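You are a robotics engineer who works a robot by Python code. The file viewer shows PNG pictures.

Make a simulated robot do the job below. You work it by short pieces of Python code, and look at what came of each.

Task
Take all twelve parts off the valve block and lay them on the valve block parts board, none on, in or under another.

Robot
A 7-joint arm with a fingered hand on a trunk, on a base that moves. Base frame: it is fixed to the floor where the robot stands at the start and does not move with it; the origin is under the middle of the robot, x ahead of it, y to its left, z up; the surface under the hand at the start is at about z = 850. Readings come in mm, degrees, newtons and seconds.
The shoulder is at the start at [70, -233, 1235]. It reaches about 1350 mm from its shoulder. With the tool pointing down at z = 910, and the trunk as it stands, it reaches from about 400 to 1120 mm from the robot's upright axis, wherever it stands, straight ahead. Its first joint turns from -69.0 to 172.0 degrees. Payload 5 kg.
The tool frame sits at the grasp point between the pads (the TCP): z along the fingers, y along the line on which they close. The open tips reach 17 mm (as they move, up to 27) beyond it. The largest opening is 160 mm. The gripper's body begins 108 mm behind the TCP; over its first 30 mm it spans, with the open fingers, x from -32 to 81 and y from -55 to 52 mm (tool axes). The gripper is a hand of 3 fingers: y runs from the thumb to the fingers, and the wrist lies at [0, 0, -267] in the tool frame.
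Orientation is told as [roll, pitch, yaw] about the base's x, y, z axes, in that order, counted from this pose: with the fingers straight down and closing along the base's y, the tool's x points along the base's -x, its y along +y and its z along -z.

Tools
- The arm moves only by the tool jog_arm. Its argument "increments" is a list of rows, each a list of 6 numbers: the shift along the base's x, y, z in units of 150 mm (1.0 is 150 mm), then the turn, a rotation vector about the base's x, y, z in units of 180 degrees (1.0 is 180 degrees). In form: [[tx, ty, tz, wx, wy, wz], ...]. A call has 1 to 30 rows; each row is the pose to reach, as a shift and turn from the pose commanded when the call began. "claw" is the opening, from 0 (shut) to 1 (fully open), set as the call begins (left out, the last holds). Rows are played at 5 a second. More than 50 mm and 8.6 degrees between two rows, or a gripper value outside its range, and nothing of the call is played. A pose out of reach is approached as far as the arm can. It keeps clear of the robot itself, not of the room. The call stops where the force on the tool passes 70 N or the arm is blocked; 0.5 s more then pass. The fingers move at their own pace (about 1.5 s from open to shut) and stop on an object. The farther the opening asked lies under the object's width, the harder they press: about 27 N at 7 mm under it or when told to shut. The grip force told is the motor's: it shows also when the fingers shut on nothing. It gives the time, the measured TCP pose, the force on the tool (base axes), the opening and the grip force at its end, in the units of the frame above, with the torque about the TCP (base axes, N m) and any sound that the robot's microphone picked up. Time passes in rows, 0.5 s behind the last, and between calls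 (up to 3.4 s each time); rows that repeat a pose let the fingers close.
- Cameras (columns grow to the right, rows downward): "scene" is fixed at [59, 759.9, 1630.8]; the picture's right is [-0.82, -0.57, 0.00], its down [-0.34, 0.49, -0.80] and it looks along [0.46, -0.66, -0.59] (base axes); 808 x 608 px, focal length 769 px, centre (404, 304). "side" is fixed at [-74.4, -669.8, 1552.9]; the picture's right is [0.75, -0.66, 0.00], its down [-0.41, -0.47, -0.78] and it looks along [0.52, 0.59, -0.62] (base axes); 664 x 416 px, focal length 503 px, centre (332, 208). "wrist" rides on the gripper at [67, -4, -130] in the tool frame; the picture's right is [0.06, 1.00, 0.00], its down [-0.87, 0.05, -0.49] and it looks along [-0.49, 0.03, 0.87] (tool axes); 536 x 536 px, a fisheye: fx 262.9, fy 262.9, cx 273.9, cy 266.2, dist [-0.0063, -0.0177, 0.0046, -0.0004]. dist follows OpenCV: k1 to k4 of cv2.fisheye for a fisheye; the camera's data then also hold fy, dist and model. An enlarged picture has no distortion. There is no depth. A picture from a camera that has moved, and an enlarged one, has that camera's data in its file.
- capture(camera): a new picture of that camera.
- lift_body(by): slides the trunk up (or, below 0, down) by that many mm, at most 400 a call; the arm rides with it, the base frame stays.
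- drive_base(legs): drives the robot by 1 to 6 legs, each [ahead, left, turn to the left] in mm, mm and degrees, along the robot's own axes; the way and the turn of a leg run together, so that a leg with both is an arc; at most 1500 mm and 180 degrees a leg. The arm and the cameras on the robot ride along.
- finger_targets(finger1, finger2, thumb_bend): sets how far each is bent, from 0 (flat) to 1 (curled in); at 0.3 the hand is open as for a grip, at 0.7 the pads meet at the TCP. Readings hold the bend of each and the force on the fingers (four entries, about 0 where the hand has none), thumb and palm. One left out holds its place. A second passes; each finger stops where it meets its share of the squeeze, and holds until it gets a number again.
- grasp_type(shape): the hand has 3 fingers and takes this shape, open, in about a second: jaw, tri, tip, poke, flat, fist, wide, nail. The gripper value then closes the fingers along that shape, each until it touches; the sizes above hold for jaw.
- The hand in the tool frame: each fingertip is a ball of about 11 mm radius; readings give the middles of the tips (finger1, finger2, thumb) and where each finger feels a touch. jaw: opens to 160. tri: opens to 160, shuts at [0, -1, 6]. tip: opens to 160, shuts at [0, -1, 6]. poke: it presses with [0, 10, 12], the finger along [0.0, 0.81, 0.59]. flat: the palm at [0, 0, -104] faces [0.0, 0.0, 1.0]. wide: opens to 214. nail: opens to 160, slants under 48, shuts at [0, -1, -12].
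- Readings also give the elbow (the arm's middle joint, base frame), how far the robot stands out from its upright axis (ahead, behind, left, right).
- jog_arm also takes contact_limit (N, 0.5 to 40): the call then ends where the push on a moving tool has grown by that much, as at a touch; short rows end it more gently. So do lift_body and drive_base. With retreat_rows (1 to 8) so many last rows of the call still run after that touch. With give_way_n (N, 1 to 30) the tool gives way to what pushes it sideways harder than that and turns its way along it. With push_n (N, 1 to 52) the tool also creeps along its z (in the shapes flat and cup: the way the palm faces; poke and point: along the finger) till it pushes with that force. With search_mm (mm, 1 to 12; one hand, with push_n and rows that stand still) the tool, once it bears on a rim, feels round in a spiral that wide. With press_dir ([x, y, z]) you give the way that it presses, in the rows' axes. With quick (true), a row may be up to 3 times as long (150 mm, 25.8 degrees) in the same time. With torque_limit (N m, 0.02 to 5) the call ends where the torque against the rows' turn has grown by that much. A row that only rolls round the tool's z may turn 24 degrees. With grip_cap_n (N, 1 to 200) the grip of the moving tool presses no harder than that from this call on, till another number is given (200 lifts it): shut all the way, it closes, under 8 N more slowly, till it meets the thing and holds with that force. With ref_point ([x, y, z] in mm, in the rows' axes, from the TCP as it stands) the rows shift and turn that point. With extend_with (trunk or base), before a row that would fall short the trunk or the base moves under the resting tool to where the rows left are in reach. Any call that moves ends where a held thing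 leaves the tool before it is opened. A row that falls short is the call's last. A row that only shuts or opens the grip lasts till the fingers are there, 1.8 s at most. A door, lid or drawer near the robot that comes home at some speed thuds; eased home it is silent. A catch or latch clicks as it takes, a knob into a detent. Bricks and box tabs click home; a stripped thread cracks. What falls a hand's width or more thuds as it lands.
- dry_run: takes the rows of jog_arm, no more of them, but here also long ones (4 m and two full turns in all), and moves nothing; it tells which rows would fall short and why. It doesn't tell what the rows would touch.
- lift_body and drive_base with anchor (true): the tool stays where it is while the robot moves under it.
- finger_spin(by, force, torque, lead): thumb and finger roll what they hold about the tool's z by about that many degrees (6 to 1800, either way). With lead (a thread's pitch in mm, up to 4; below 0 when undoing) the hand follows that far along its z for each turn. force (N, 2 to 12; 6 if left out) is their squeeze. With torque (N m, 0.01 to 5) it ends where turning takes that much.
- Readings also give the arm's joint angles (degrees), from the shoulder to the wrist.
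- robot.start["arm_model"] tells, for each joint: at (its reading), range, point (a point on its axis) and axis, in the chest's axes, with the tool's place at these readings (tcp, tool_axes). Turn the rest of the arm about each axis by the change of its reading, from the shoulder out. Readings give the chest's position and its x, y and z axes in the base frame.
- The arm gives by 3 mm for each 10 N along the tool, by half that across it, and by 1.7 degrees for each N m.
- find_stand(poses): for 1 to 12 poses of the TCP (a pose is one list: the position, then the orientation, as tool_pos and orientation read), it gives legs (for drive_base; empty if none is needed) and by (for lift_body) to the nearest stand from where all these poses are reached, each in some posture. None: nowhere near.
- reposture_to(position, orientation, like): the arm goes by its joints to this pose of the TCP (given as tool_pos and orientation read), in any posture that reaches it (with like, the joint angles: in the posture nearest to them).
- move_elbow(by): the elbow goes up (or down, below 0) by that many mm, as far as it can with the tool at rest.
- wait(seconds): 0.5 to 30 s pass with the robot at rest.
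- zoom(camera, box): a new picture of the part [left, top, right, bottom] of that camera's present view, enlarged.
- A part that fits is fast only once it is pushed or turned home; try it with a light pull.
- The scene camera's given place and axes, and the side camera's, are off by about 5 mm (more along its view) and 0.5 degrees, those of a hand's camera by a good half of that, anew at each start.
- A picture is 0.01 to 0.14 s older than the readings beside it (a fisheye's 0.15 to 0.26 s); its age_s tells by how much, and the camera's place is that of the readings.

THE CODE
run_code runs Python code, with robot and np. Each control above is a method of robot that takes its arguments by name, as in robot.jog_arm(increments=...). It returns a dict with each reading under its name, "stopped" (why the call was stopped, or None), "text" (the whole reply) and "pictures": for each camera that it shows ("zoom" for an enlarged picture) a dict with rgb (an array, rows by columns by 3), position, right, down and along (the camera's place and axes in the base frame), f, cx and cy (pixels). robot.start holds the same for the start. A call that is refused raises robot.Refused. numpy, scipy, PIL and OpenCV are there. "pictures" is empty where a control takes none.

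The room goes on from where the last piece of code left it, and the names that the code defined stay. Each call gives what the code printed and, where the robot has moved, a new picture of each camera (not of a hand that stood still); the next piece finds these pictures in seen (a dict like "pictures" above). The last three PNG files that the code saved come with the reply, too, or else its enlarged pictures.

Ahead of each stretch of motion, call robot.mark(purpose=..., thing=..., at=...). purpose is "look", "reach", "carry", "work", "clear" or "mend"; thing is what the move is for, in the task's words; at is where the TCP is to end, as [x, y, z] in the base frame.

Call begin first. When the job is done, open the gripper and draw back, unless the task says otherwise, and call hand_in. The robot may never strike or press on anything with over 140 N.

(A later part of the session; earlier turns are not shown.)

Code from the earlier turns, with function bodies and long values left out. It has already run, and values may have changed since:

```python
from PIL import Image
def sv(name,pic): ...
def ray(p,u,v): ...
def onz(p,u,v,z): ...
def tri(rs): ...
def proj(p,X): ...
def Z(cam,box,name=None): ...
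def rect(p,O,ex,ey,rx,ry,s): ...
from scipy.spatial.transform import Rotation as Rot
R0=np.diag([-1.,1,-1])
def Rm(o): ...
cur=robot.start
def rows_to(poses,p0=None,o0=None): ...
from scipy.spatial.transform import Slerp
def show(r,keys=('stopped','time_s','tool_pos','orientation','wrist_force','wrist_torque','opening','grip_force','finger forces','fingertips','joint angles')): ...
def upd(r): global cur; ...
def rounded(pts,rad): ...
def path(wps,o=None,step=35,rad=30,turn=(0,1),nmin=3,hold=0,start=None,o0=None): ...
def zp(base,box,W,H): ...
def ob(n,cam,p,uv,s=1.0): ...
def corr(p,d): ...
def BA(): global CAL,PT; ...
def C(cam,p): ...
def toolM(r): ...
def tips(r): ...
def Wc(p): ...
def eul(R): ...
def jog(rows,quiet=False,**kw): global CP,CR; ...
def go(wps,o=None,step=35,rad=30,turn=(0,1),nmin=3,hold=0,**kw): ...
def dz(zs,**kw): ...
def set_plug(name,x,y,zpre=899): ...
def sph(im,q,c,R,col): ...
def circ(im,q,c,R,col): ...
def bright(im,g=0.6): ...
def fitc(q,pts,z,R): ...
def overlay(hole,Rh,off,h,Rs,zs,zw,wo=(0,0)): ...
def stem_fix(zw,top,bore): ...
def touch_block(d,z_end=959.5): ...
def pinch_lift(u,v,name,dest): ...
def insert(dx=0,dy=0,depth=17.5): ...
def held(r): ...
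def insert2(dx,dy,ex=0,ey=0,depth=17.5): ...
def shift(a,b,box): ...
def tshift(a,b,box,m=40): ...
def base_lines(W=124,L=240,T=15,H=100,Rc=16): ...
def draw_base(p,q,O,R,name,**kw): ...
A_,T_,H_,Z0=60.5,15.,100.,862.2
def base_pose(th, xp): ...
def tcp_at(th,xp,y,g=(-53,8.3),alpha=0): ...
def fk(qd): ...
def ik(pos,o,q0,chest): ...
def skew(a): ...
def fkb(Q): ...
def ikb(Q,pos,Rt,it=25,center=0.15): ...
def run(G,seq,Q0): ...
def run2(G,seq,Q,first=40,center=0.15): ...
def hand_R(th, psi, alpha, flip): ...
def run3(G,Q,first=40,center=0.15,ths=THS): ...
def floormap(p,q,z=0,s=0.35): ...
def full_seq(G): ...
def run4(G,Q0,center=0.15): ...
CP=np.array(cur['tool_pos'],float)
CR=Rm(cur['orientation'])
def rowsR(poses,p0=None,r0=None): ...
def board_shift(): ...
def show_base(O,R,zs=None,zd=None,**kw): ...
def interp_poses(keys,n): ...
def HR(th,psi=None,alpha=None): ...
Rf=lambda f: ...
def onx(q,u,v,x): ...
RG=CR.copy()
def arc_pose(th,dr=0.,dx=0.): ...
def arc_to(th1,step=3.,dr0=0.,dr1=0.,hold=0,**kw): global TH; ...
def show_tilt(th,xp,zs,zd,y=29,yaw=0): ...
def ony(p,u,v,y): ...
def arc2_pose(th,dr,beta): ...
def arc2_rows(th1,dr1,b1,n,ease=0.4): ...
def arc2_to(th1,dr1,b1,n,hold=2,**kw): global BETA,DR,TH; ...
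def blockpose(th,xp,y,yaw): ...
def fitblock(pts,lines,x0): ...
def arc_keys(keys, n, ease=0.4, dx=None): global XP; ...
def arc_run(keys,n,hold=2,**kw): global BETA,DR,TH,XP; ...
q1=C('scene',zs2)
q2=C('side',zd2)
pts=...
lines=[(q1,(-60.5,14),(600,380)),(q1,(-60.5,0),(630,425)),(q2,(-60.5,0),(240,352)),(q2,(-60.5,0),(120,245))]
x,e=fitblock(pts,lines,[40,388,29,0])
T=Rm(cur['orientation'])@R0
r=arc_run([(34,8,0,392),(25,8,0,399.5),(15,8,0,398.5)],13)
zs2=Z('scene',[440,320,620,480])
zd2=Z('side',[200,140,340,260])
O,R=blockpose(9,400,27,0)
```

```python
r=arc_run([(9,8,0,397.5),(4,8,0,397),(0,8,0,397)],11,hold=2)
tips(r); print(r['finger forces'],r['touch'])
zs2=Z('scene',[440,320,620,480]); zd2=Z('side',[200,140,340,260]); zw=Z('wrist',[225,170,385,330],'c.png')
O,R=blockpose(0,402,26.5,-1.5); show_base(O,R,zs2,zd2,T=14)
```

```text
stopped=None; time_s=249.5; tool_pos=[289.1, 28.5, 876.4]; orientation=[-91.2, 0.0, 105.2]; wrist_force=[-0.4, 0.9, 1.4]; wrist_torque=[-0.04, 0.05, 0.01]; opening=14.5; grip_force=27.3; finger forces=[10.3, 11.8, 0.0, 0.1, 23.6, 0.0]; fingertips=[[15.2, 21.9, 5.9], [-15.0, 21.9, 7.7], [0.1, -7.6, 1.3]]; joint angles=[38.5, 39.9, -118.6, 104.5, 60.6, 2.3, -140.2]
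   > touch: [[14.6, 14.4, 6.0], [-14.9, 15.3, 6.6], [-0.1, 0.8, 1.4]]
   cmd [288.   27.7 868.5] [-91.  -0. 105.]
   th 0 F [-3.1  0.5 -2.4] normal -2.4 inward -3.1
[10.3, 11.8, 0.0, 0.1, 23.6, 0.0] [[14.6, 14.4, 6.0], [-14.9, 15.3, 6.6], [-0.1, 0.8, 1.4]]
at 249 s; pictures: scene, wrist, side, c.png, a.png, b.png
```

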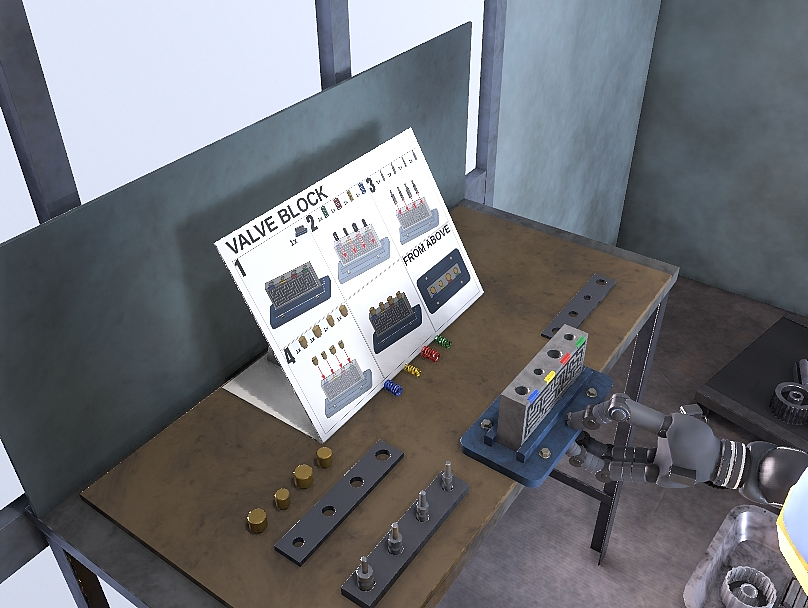

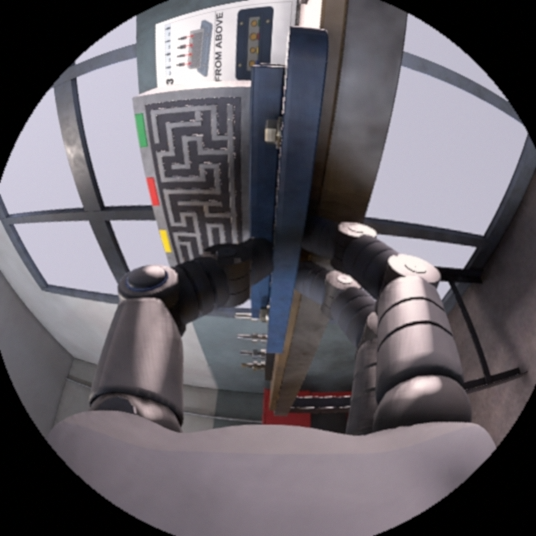

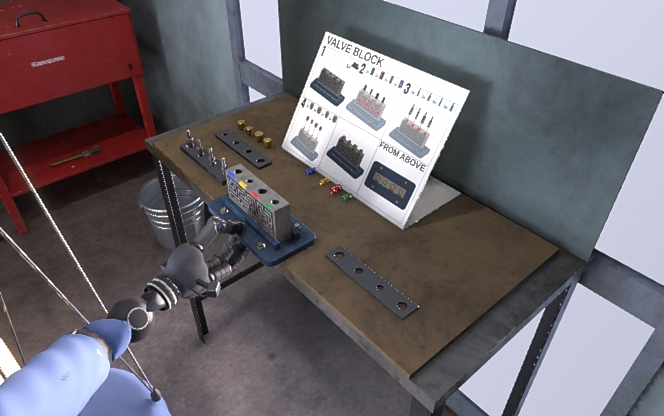

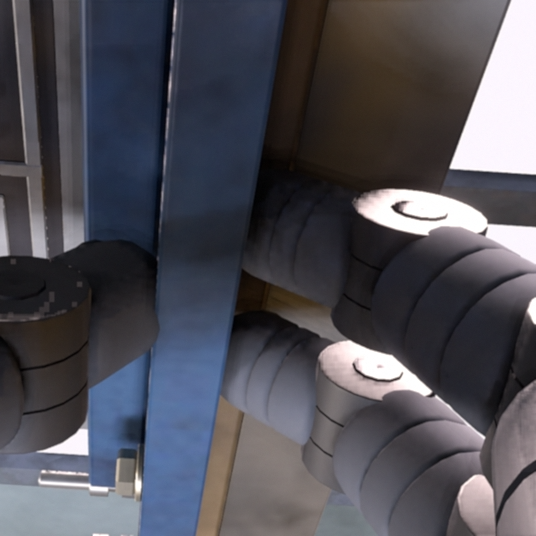

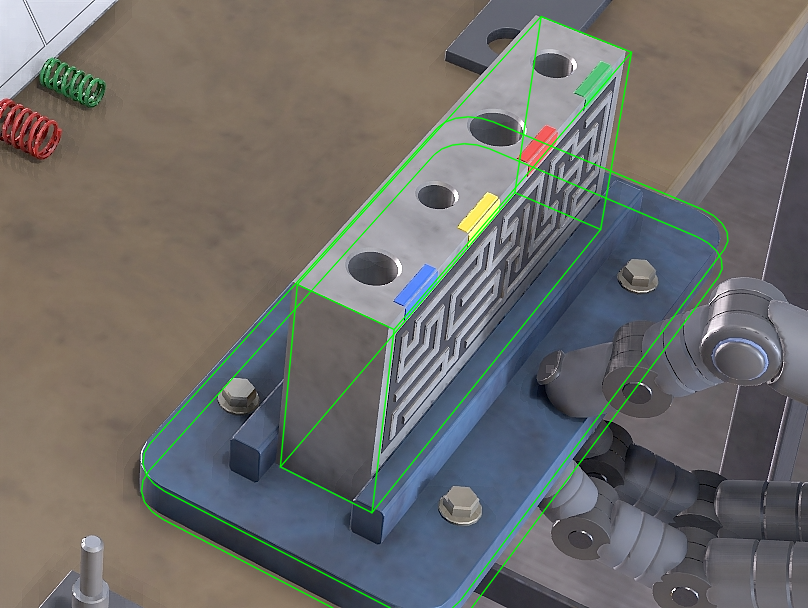

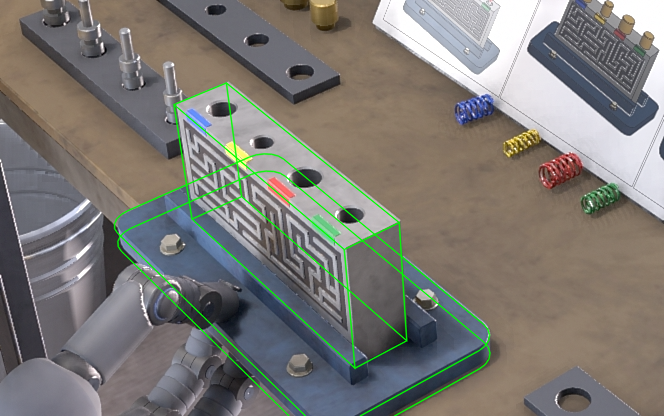

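```python
def Rsw(th,k):  # level rim grip (th=0) to straight down (th=90); k takes the skew out
    A=Rot.from_euler('y',th,degrees=True).as_matrix()@RG
    B=Rot.from_euler('y',th-90,degrees=True).as_matrix()@Rm([0,0,89])
    return Slerp([0,1],Rot.from_matrix(np.array([A,B])))(k).as_matrix()
k0=(np.array([255,18.7,868.]),Rsw(0,0))
keys=[k0,([240,16,895],Rsw(12,0.05)),([241,19,935],Rsw(30,0.2)),([258,22,975],Rsw(52,0.5)),([296,25,1002],Rsw(75,0.8)),([334,27,1000],Rsw(89,1)),([342.5,27,975],Rsw(90,1))]
poses=interp_poses(keys,20)
def box_d(p,lo,hi): return np.linalg.norm(np.maximum(0,np.maximum(np.array(lo)-p,p-np.array(hi))))
S=[([15,43,14],13),([-15,43,14],13),([0,-43,14],13),([15,62,-15],14),([-15,62,-15],14),([0,-62,-15],14),([0,-70,-55],16),([15,70,-55],15),([-15,70,-55],15),([67,-4,-130],25),([0,0,-135],50)]
for p,R in poses:
    T=R@R0; d=[min(box_d(p+T@np.array(s),[324,-62,862],[361,116,962]),box_d(p+T@np.array(s),[282,-95,862],[403,148,876]),box_d(p+T@np.array(s),[313,-500,815],[900,600,862]))-rr for s,rr in S]
    print(np.round(p),np.round(eul(R)),round(min(d),1),int(np.argmin(d)))
rows=rowsR([k0]+poses); print(robot.dry_run(increments=rows)['text'][:300])
A=np.diff(np.array(rows),axis=0); print(np.linalg.norm(A[:,:3],axis=1).max()*150,np.linalg.norm(A[:,3:],axis=1).max()*180)
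```

```text
[250.  18. 874.] [-88.  -1. 105.] 22.3 0
[245.  17. 881.] [-85.  -1. 105.] 21.4 0
[241.  16. 889.] [-82.  -2. 104.] 22.2 0
[240.  16. 899.] [-78.  -3. 104.] 22.9 0
[240.  17. 910.] [-73.  -4. 103.] 25.7 0
[240.  18. 922.] [-68.  -5. 102.] 29.7 0
[241.  19. 933.] [-62.  -6. 101.] 35.2 0
[243.  20. 945.] [-56.  -6.  99.] 34.1 2
[247.  21. 956.] [-50.  -6.  97.] 30.0 2
[252.  21. 967.] [-44.  -6.  96.] 26.5 2
[259.  22. 976.] [-38.  -6.  94.] 24.1 2
[266.  23. 985.] [-32.  -6.  93.] 23.7 2
[276.  24. 994.] [-26.  -5.  92.] 25.2 2
[ 286.   24. 1000.] [-21.  -4.  91.] 26.7 2
[ 296.   25. 1002.] [-15.  -3.  90.] 24.8 2
[ 307.   26. 1002.] [-11.  -2.  90.] 21.1 2
[ 319.   27. 1001.] [-7. -1. 89.] 17.5 2
[ 329.   27. 1001.] [-3. -0. 89.] 16.3 2
[337.  27. 996.] [-1. -0. 89.] 14.8 2
[342.  27. 975.] [ 0.  0. 89.] 11.2 1
every row is in reach
fingertips at the last pose, as now bent (base frame): [[322.0, 14.0, 969.0], [322.0, 44.0, 968.0], [352.0, 29.0, 974.0]]
21.613996147655044 6.164050604332622
at 249 s; pictures: scene, wrist, side
```

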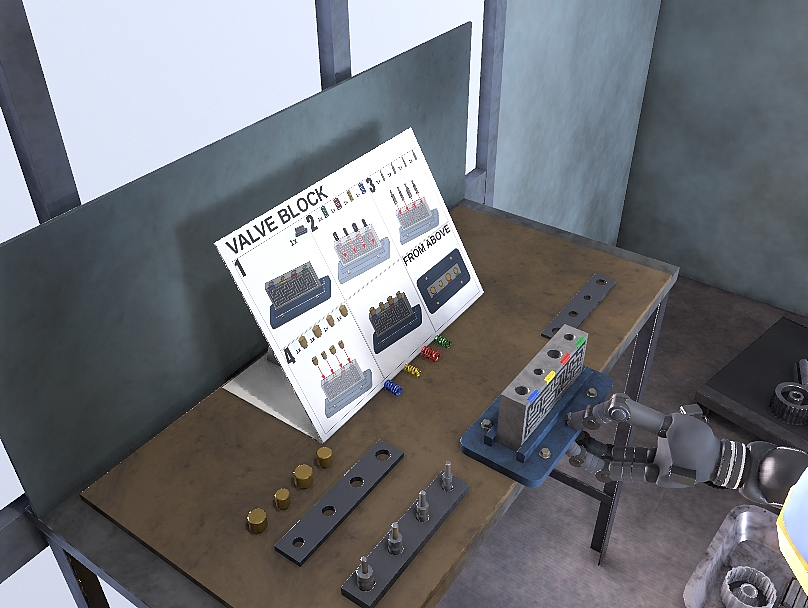

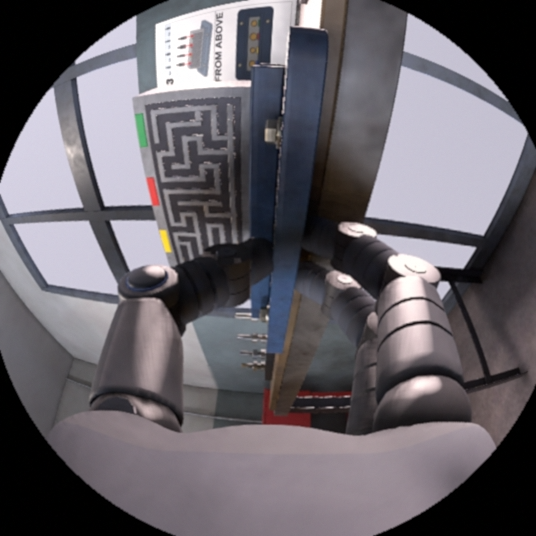

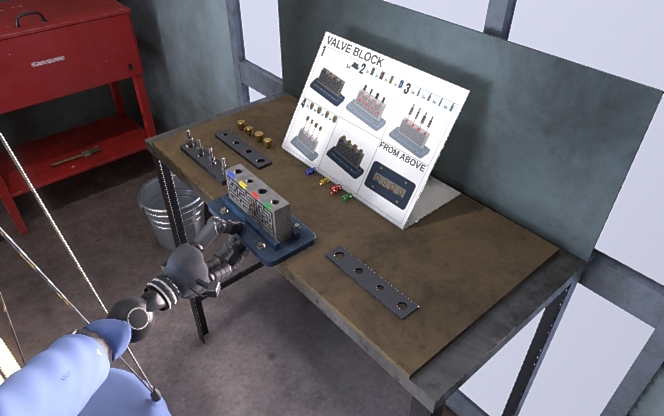

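```python
robot.mark(purpose='clear',thing='valve block',at=[255,18.7,870])
d=np.array([-33,-9,2.])
rows=rowsR([(CP+d*k,CR) for k in (0,0,0.06,0.25,0.6,1.0)])
r=jog(rows,claw=32/160); tips(r)
if r['stopped'] is None and np.linalg.norm(r['wrist_force'])<6:
    robot.mark(purpose='reach',thing='valve block',at=[342.5,27,925])
    keys[0]=(CP.copy(),CR.copy())
    poses=interp_poses(keys,20)+[(np.array([342.5,27,z]),Rsw(90,1)) for z in (957,941,930,925)]
    r=jog(rowsR(poses),claw=68/160); tips(r)
    zs2=Z('scene',[440,300,620,480]); zd2=Z('side',[200,140,340,260])
    O,R=blockpose(0,402.5,26.5,-1.5); show_base(O,R,zs2,zd2,T=14)
```

```text
stopped=None; time_s=253.4; tool_pos=[255.7, 20.4, 871.3]; orientation=[-91.2, 0.0, 105.0]; wrist_force=[0.1, 0.6, 0.3]; wrist_torque=[0.0, -0.02, -0.02]; opening=32.3; grip_force=0.0; finger forces=[0.1, 0.1, 0.1, 0.0, 0.1, 0.1]; fingertips=[[14.1, 27.3, 5.7], [-14.8, 26.9, 6.0], [-1.0, -28.0, 4.9]]; joint angles=[36.8, 42.3, -118.9, 105.6, 61.3, 4.5, -141.2]
   cmd [255.   18.7 870.5] [-91.  -0. 105.]
stopped=None; time_s=259.5; tool_pos=[344.3, 30.1, 925.2]; orientation=[-0.2, 0.0, 88.8]; wrist_force=[0.8, 0.8, 0.0]; wrist_torque=[-0.05, -0.01, 0.01]; opening=67.5; grip_force=0.0; finger forces=[0.0, 0.1, 0.0, 0.0, 0.0, 0.0]; fingertips=[[15.0, 44.2, 6.7], [-14.9, 43.9, 6.6], [-0.1, -45.7, 5.1]]; joint angles=[90.3, 11.9, -119.9, 109.5, -61.7, -9.7, -25.9]
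   cmd [342.5  27.  925. ] [-0.  0. 89.]
at 260 s; pictures: scene, wrist, side, a.png, b.png
```

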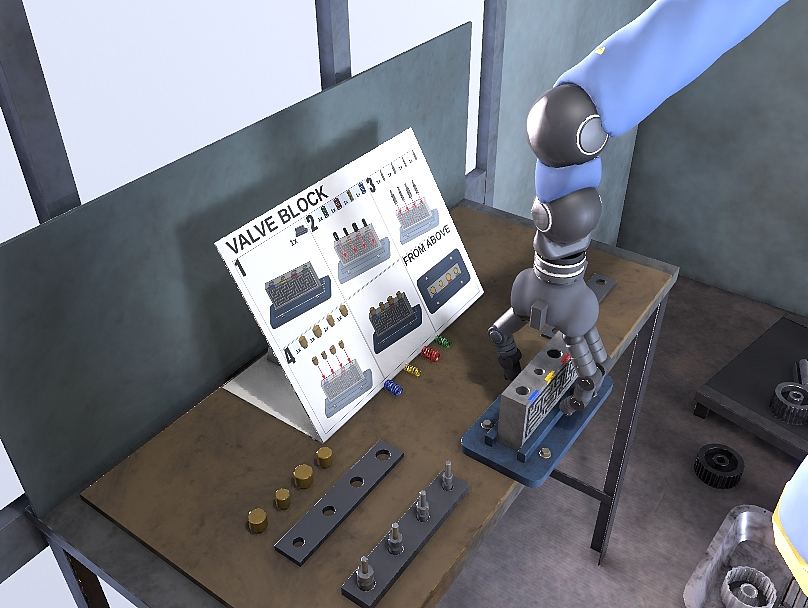

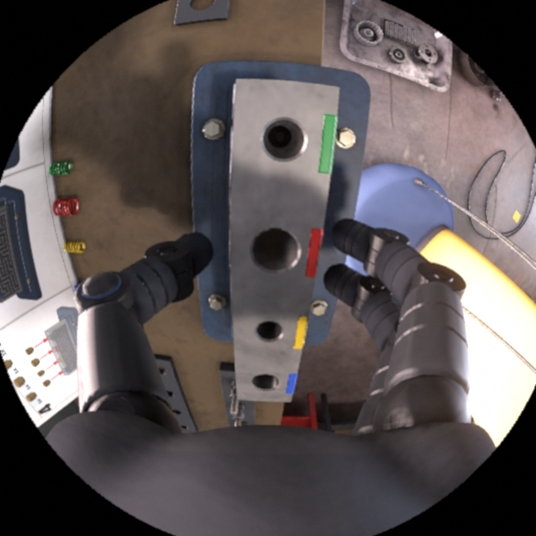

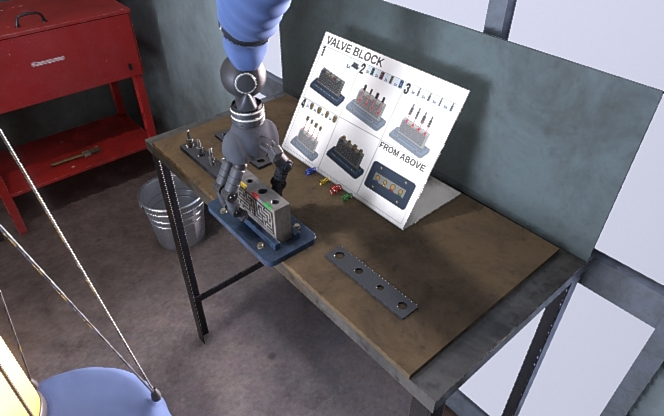

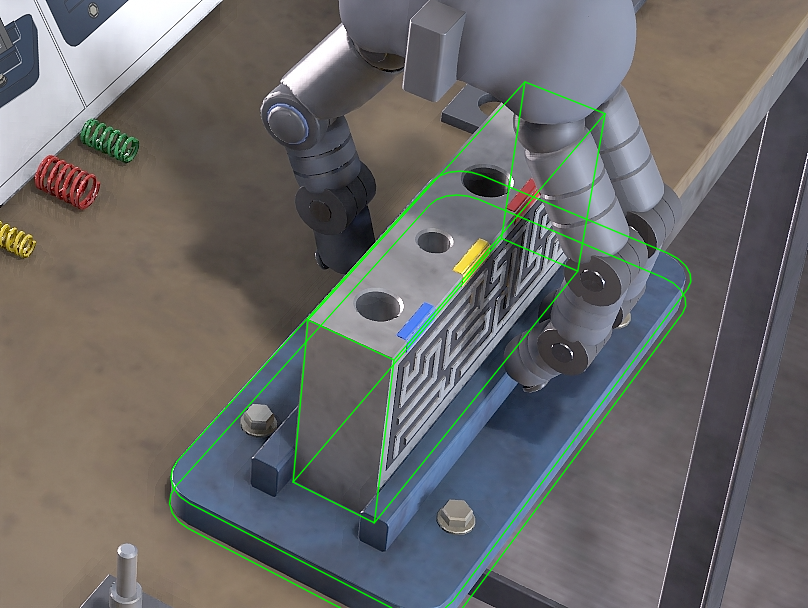

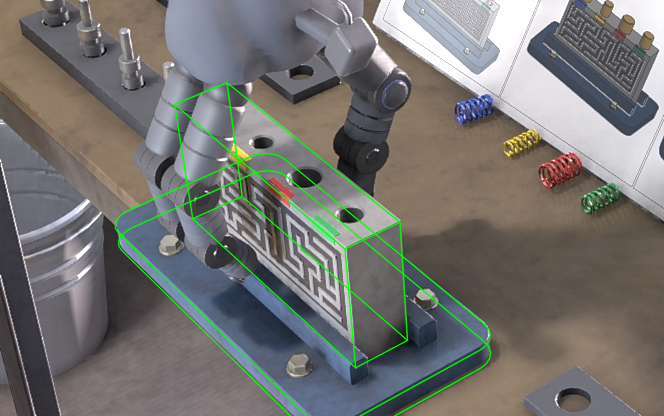

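```python
robot.mark(purpose='carry',thing='valve block (slide it back to its place)',at=[440,30,925])
r=jog([[0]*6]*5,claw=0); tips(r)
if r['stopped'] is None and 28<r['opening']<40:
    p0=CP.copy(); n=14; t=np.arange(1,n+1)/n; u=0.25*t+0.75*(3*t**2-2*t**3)
    poses=[(p0+np.array([102*k,3*k,4*min(1,k*6)]),Rm([0,0,89+1.5*k])) for k in u]
    poses+=[(p0+np.array([99.5,3,2]),Rm([0,0,90.5])),(p0+np.array([97,3,0.5]),Rm([0,0,90.5]))]
    r=jog(rowsR(poses)); tips(r)
    zs2=Z('scene',[380,280,580,460]); zd2=Z('side',[230,120,380,250])
    O,R=blockpose(0,499.6,29.6,0.5); show_base(O,R,zs2,zd2,T=14)
```

```text
stopped=None; time_s=262.1; tool_pos=[343.3, 29.5, 924.4]; orientation=[0.0, 0.1, 88.9]; wrist_force=[0.9, 0.8, -1.1]; wrist_torque=[-0.03, 0.05, 0.03]; opening=32.2; grip_force=26.8; finger forces=[11.6, 12.1, 0.0, 0.0, 23.7, 0.0]; fingertips=[[15.5, 26.8, 6.4], [-15.1, 27.1, 6.4], [0.4, -25.7, 4.2]]; joint angles=[90.2, 11.9, -119.9, 109.3, -61.7, -9.6, -26.0]
   > touch: [[14.8, 18.5, 6.5], [-14.9, 19.2, 5.9], [-0.1, -17.1, 4.3]]
   cmd [342.5  27.  925. ] [-0.  0. 89.]
stopped=None; time_s=265.7; tool_pos=[439.0, 31.2, 925.0]; orientation=[0.3, 0.0, 90.4]; wrist_force=[-6.5, -2.1, 0.5]; wrist_torque=[-0.06, 0.16, -0.04]; opening=31.8; grip_force=26.9; finger forces=[14.1, 14.5, 0.0, 0.1, 22.6, 0.1]; fingertips=[[14.7, 30.1, 6.6], [-15.1, 29.0, 6.9], [0.2, -23.5, 4.0]]; joint angles=[91.1, 6.7, -118.6, 96.7, -61.9, -2.1, -33.4]
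   > touch: [[14.4, 22.1, 6.3], [-15.2, 22.4, 7.2], [-0.5, -14.2, 4.0]]
   cmd [439.5  30.  925.5] [ 0.   0.  90.5]
at 266 s; pictures: scene, wrist, side, a.png, b.png
```

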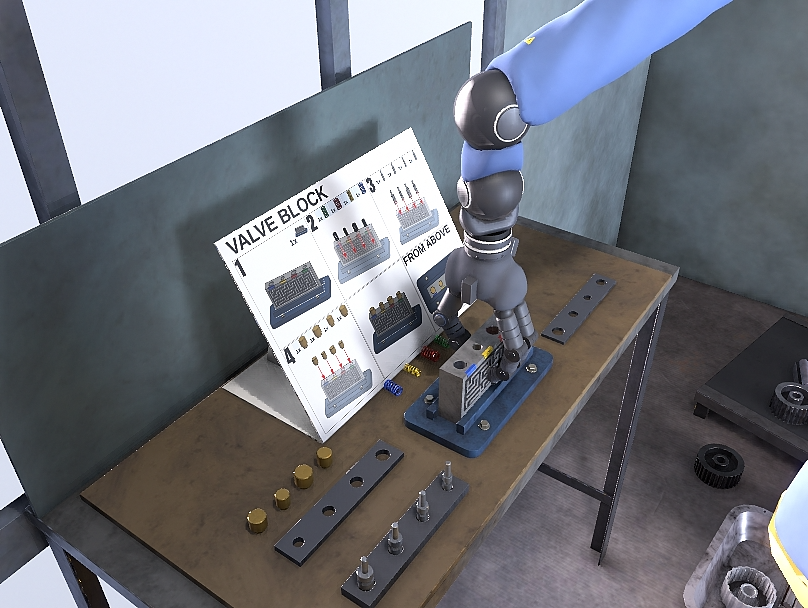

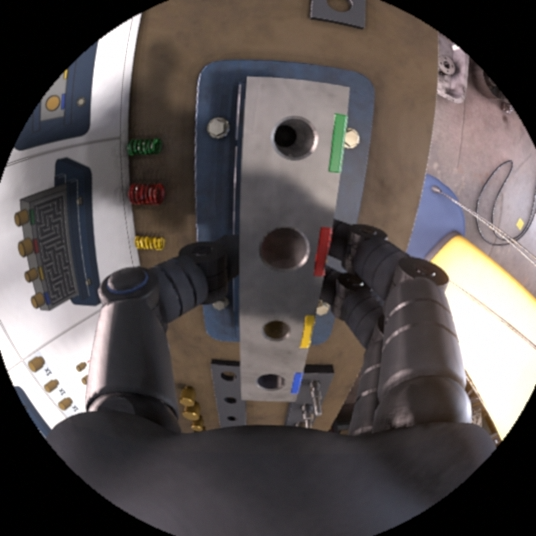

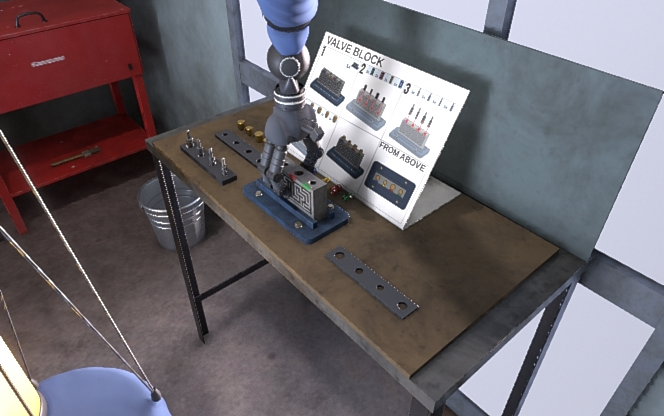

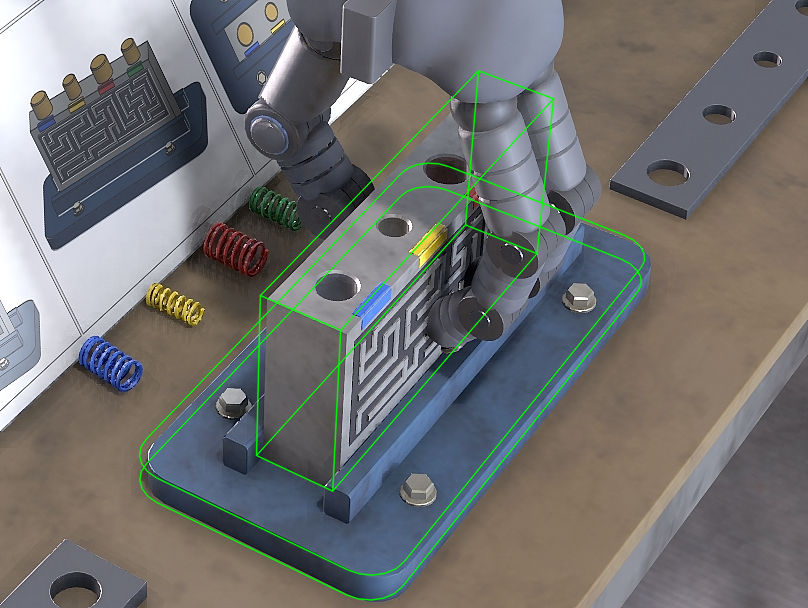

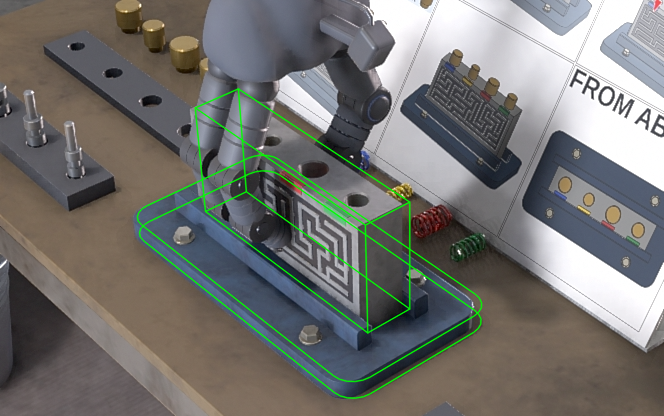

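```python
robot.mark(purpose='clear',thing='valve block',at=[370,0,1110])
p0=CP.copy()
P=[p0+[-1,0,0],p0+[-2,0,1],p0+[-2,0,10],p0+[-2,0,32],p0+[-3,0,62],p0+[-8,-2,95],p0+[-20,-7,127],p0+[-38,-15,153],p0+[-55,-23,172],p0+[-66,-28,182],p0+[-69.5,-30,184.5]]
r=jog(rowsR([(p,CR) for p in P]),claw=0.65)
print(board_shift())
Z('scene',[360,300,560,460],'a.png'); Z('scene',[225,420,485,608],'b.png'); Z('side',[170,105,400,255],'c.png')
```

```text
stopped=None; time_s=268.5; tool_pos=[372.9, 2.4, 1111.0]; orientation=[0.0, -0.2, 90.3]; wrist_force=[0.0, -0.6, -0.2]; wrist_torque=[-0.03, -0.03, 0.0]; opening=102.1; grip_force=0.1; finger forces=[0.0, 0.0, 0.0, 0.0, 0.1, 0.1]; fingertips=[[15.1, 62.4, 7.0], [-15.3, 62.3, 7.1], [-0.6, -64.1, 5.0]]; joint angles=[104.4, 16.1, -111.1, 114.4, -68.9, 5.6, -25.9]
   cmd [ 370.    0. 1110.] [ 0.   0.  90.5]
{'rackA': (2.88, 1.66, 0.84), 'sheet': (2.54, 0.84, 0.91)}
at 269 s; pictures: scene, wrist, side, a.png, b.png, c.png
```

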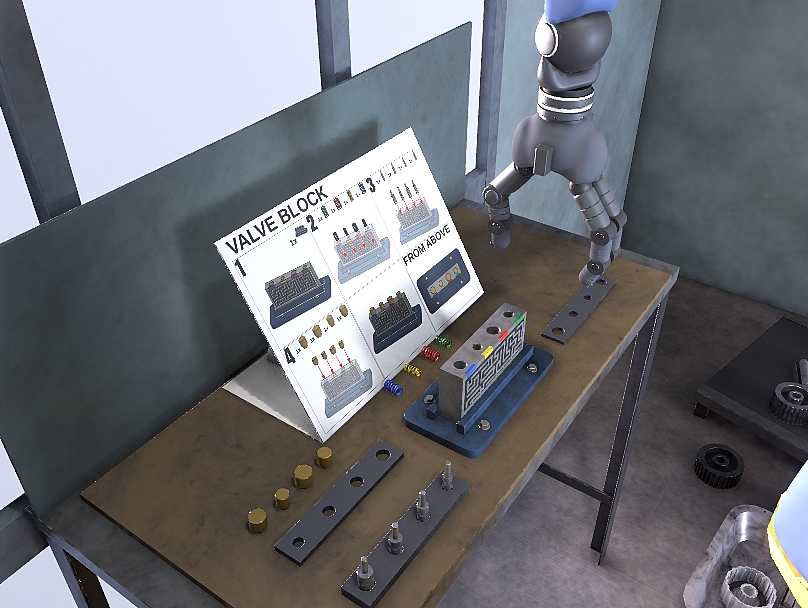

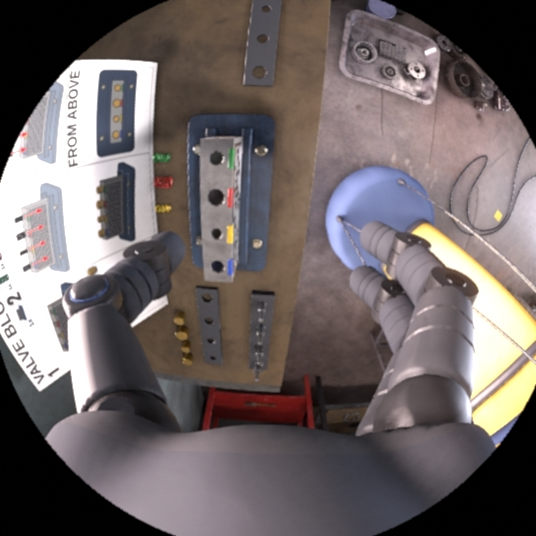

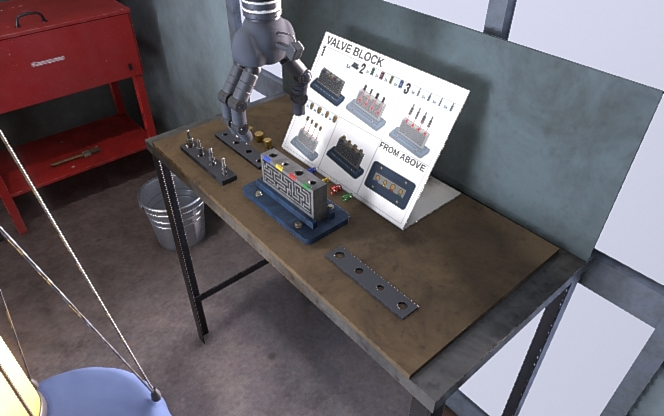

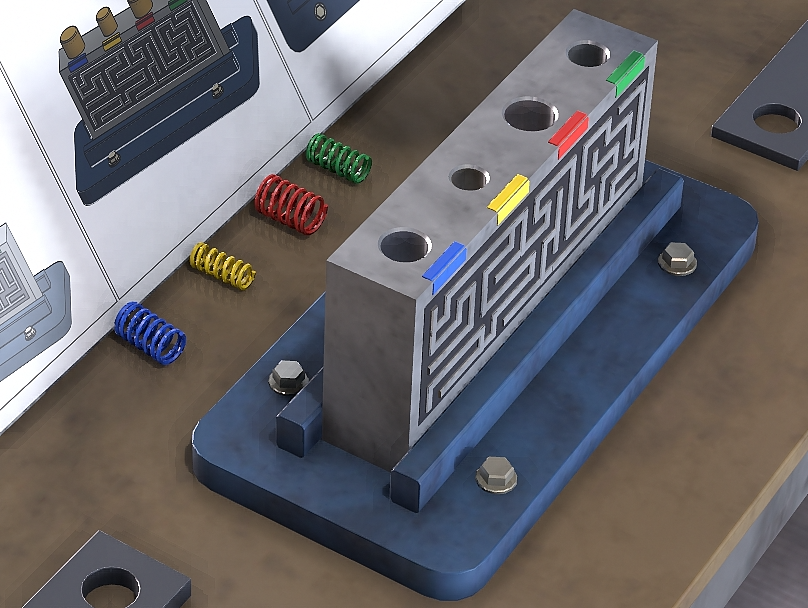

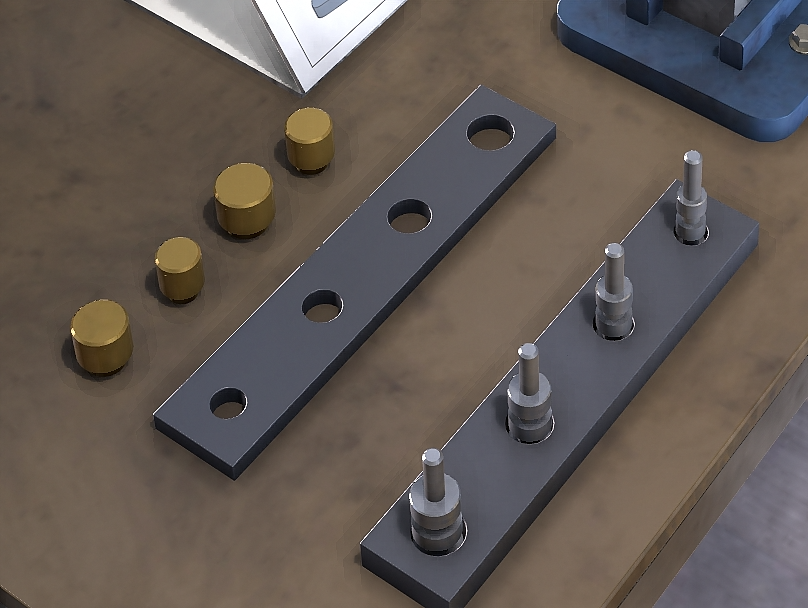

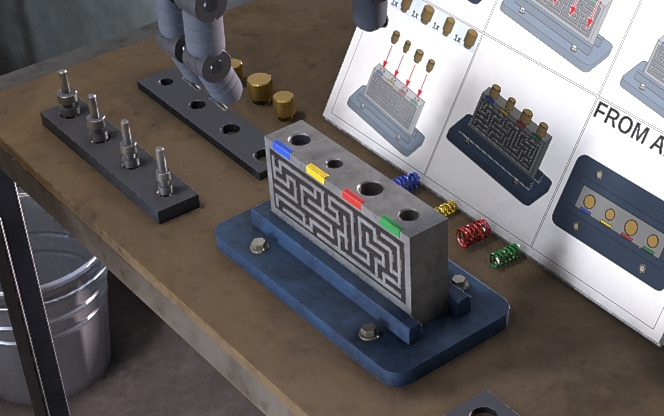

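```python
for cam,nm in (('scene','a.png'),('side','b.png')):
    a=robot.start['pictures'][cam]['rgb']; b=robot.capture(camera=cam)['pictures'][cam]['rgb']
    Image.fromarray(np.hstack([a,b])).save(nm)
zs2=Z('scene',[360,300,560,460]); q1=C('scene',zs2); zd2=Z('side',[170,105,400,255]); q2=C('side',zd2)
pts=[(q1,(18,88,100),(328,261)),(q1,(-18,88,100),(418,298)),(q1,(18,-88,100),(575,10)),(q1,(-18,-88,100),(658,41)),(q2,(18,-88,100),(448,220)),(q2,(-18,-88,100),(411,237)),(q2,(-18,88,100),(266,131))]
x,e=fitblock(pts,[],[0.5,498,29,0]); print('tilt, centre x, y, yaw',x[0].round(1),(x[1]-60).round(1),x[2].round(1),x[3].round(1),e)
```

```text
tilt, centre x, y, yaw 0.8 433.8 29.6 -0.1 [-0.6 -0.5 -0.6 -0.1 -0.  -0.7  0.3 -0.8  0.2 -0.9 -0.8  0.2 -0.9  1.8]
at 269 s; pictures: a.png, b.png
```

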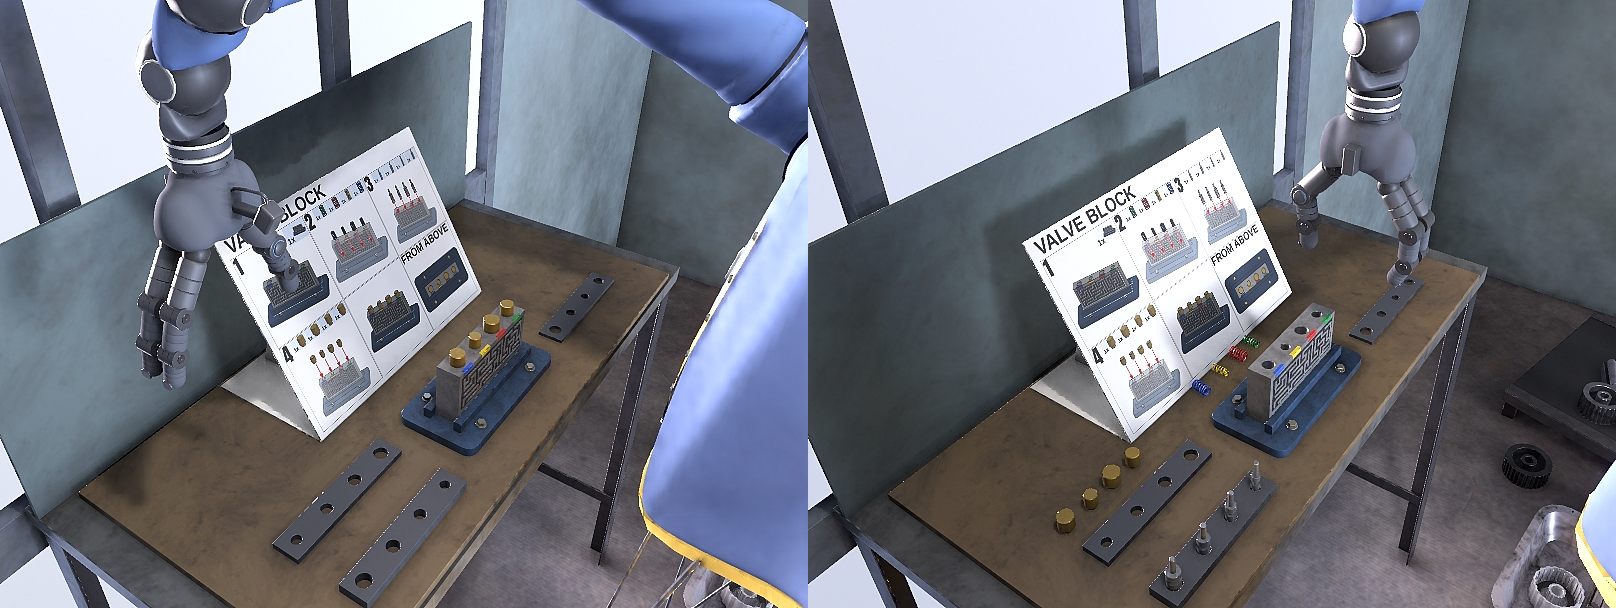

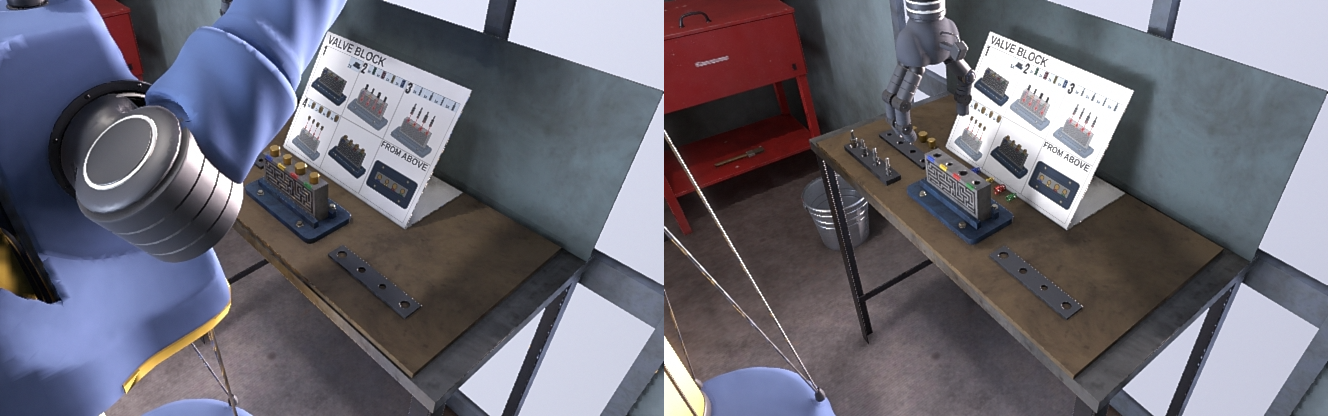

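Request:
hand_in()

```text
Handed in.
```

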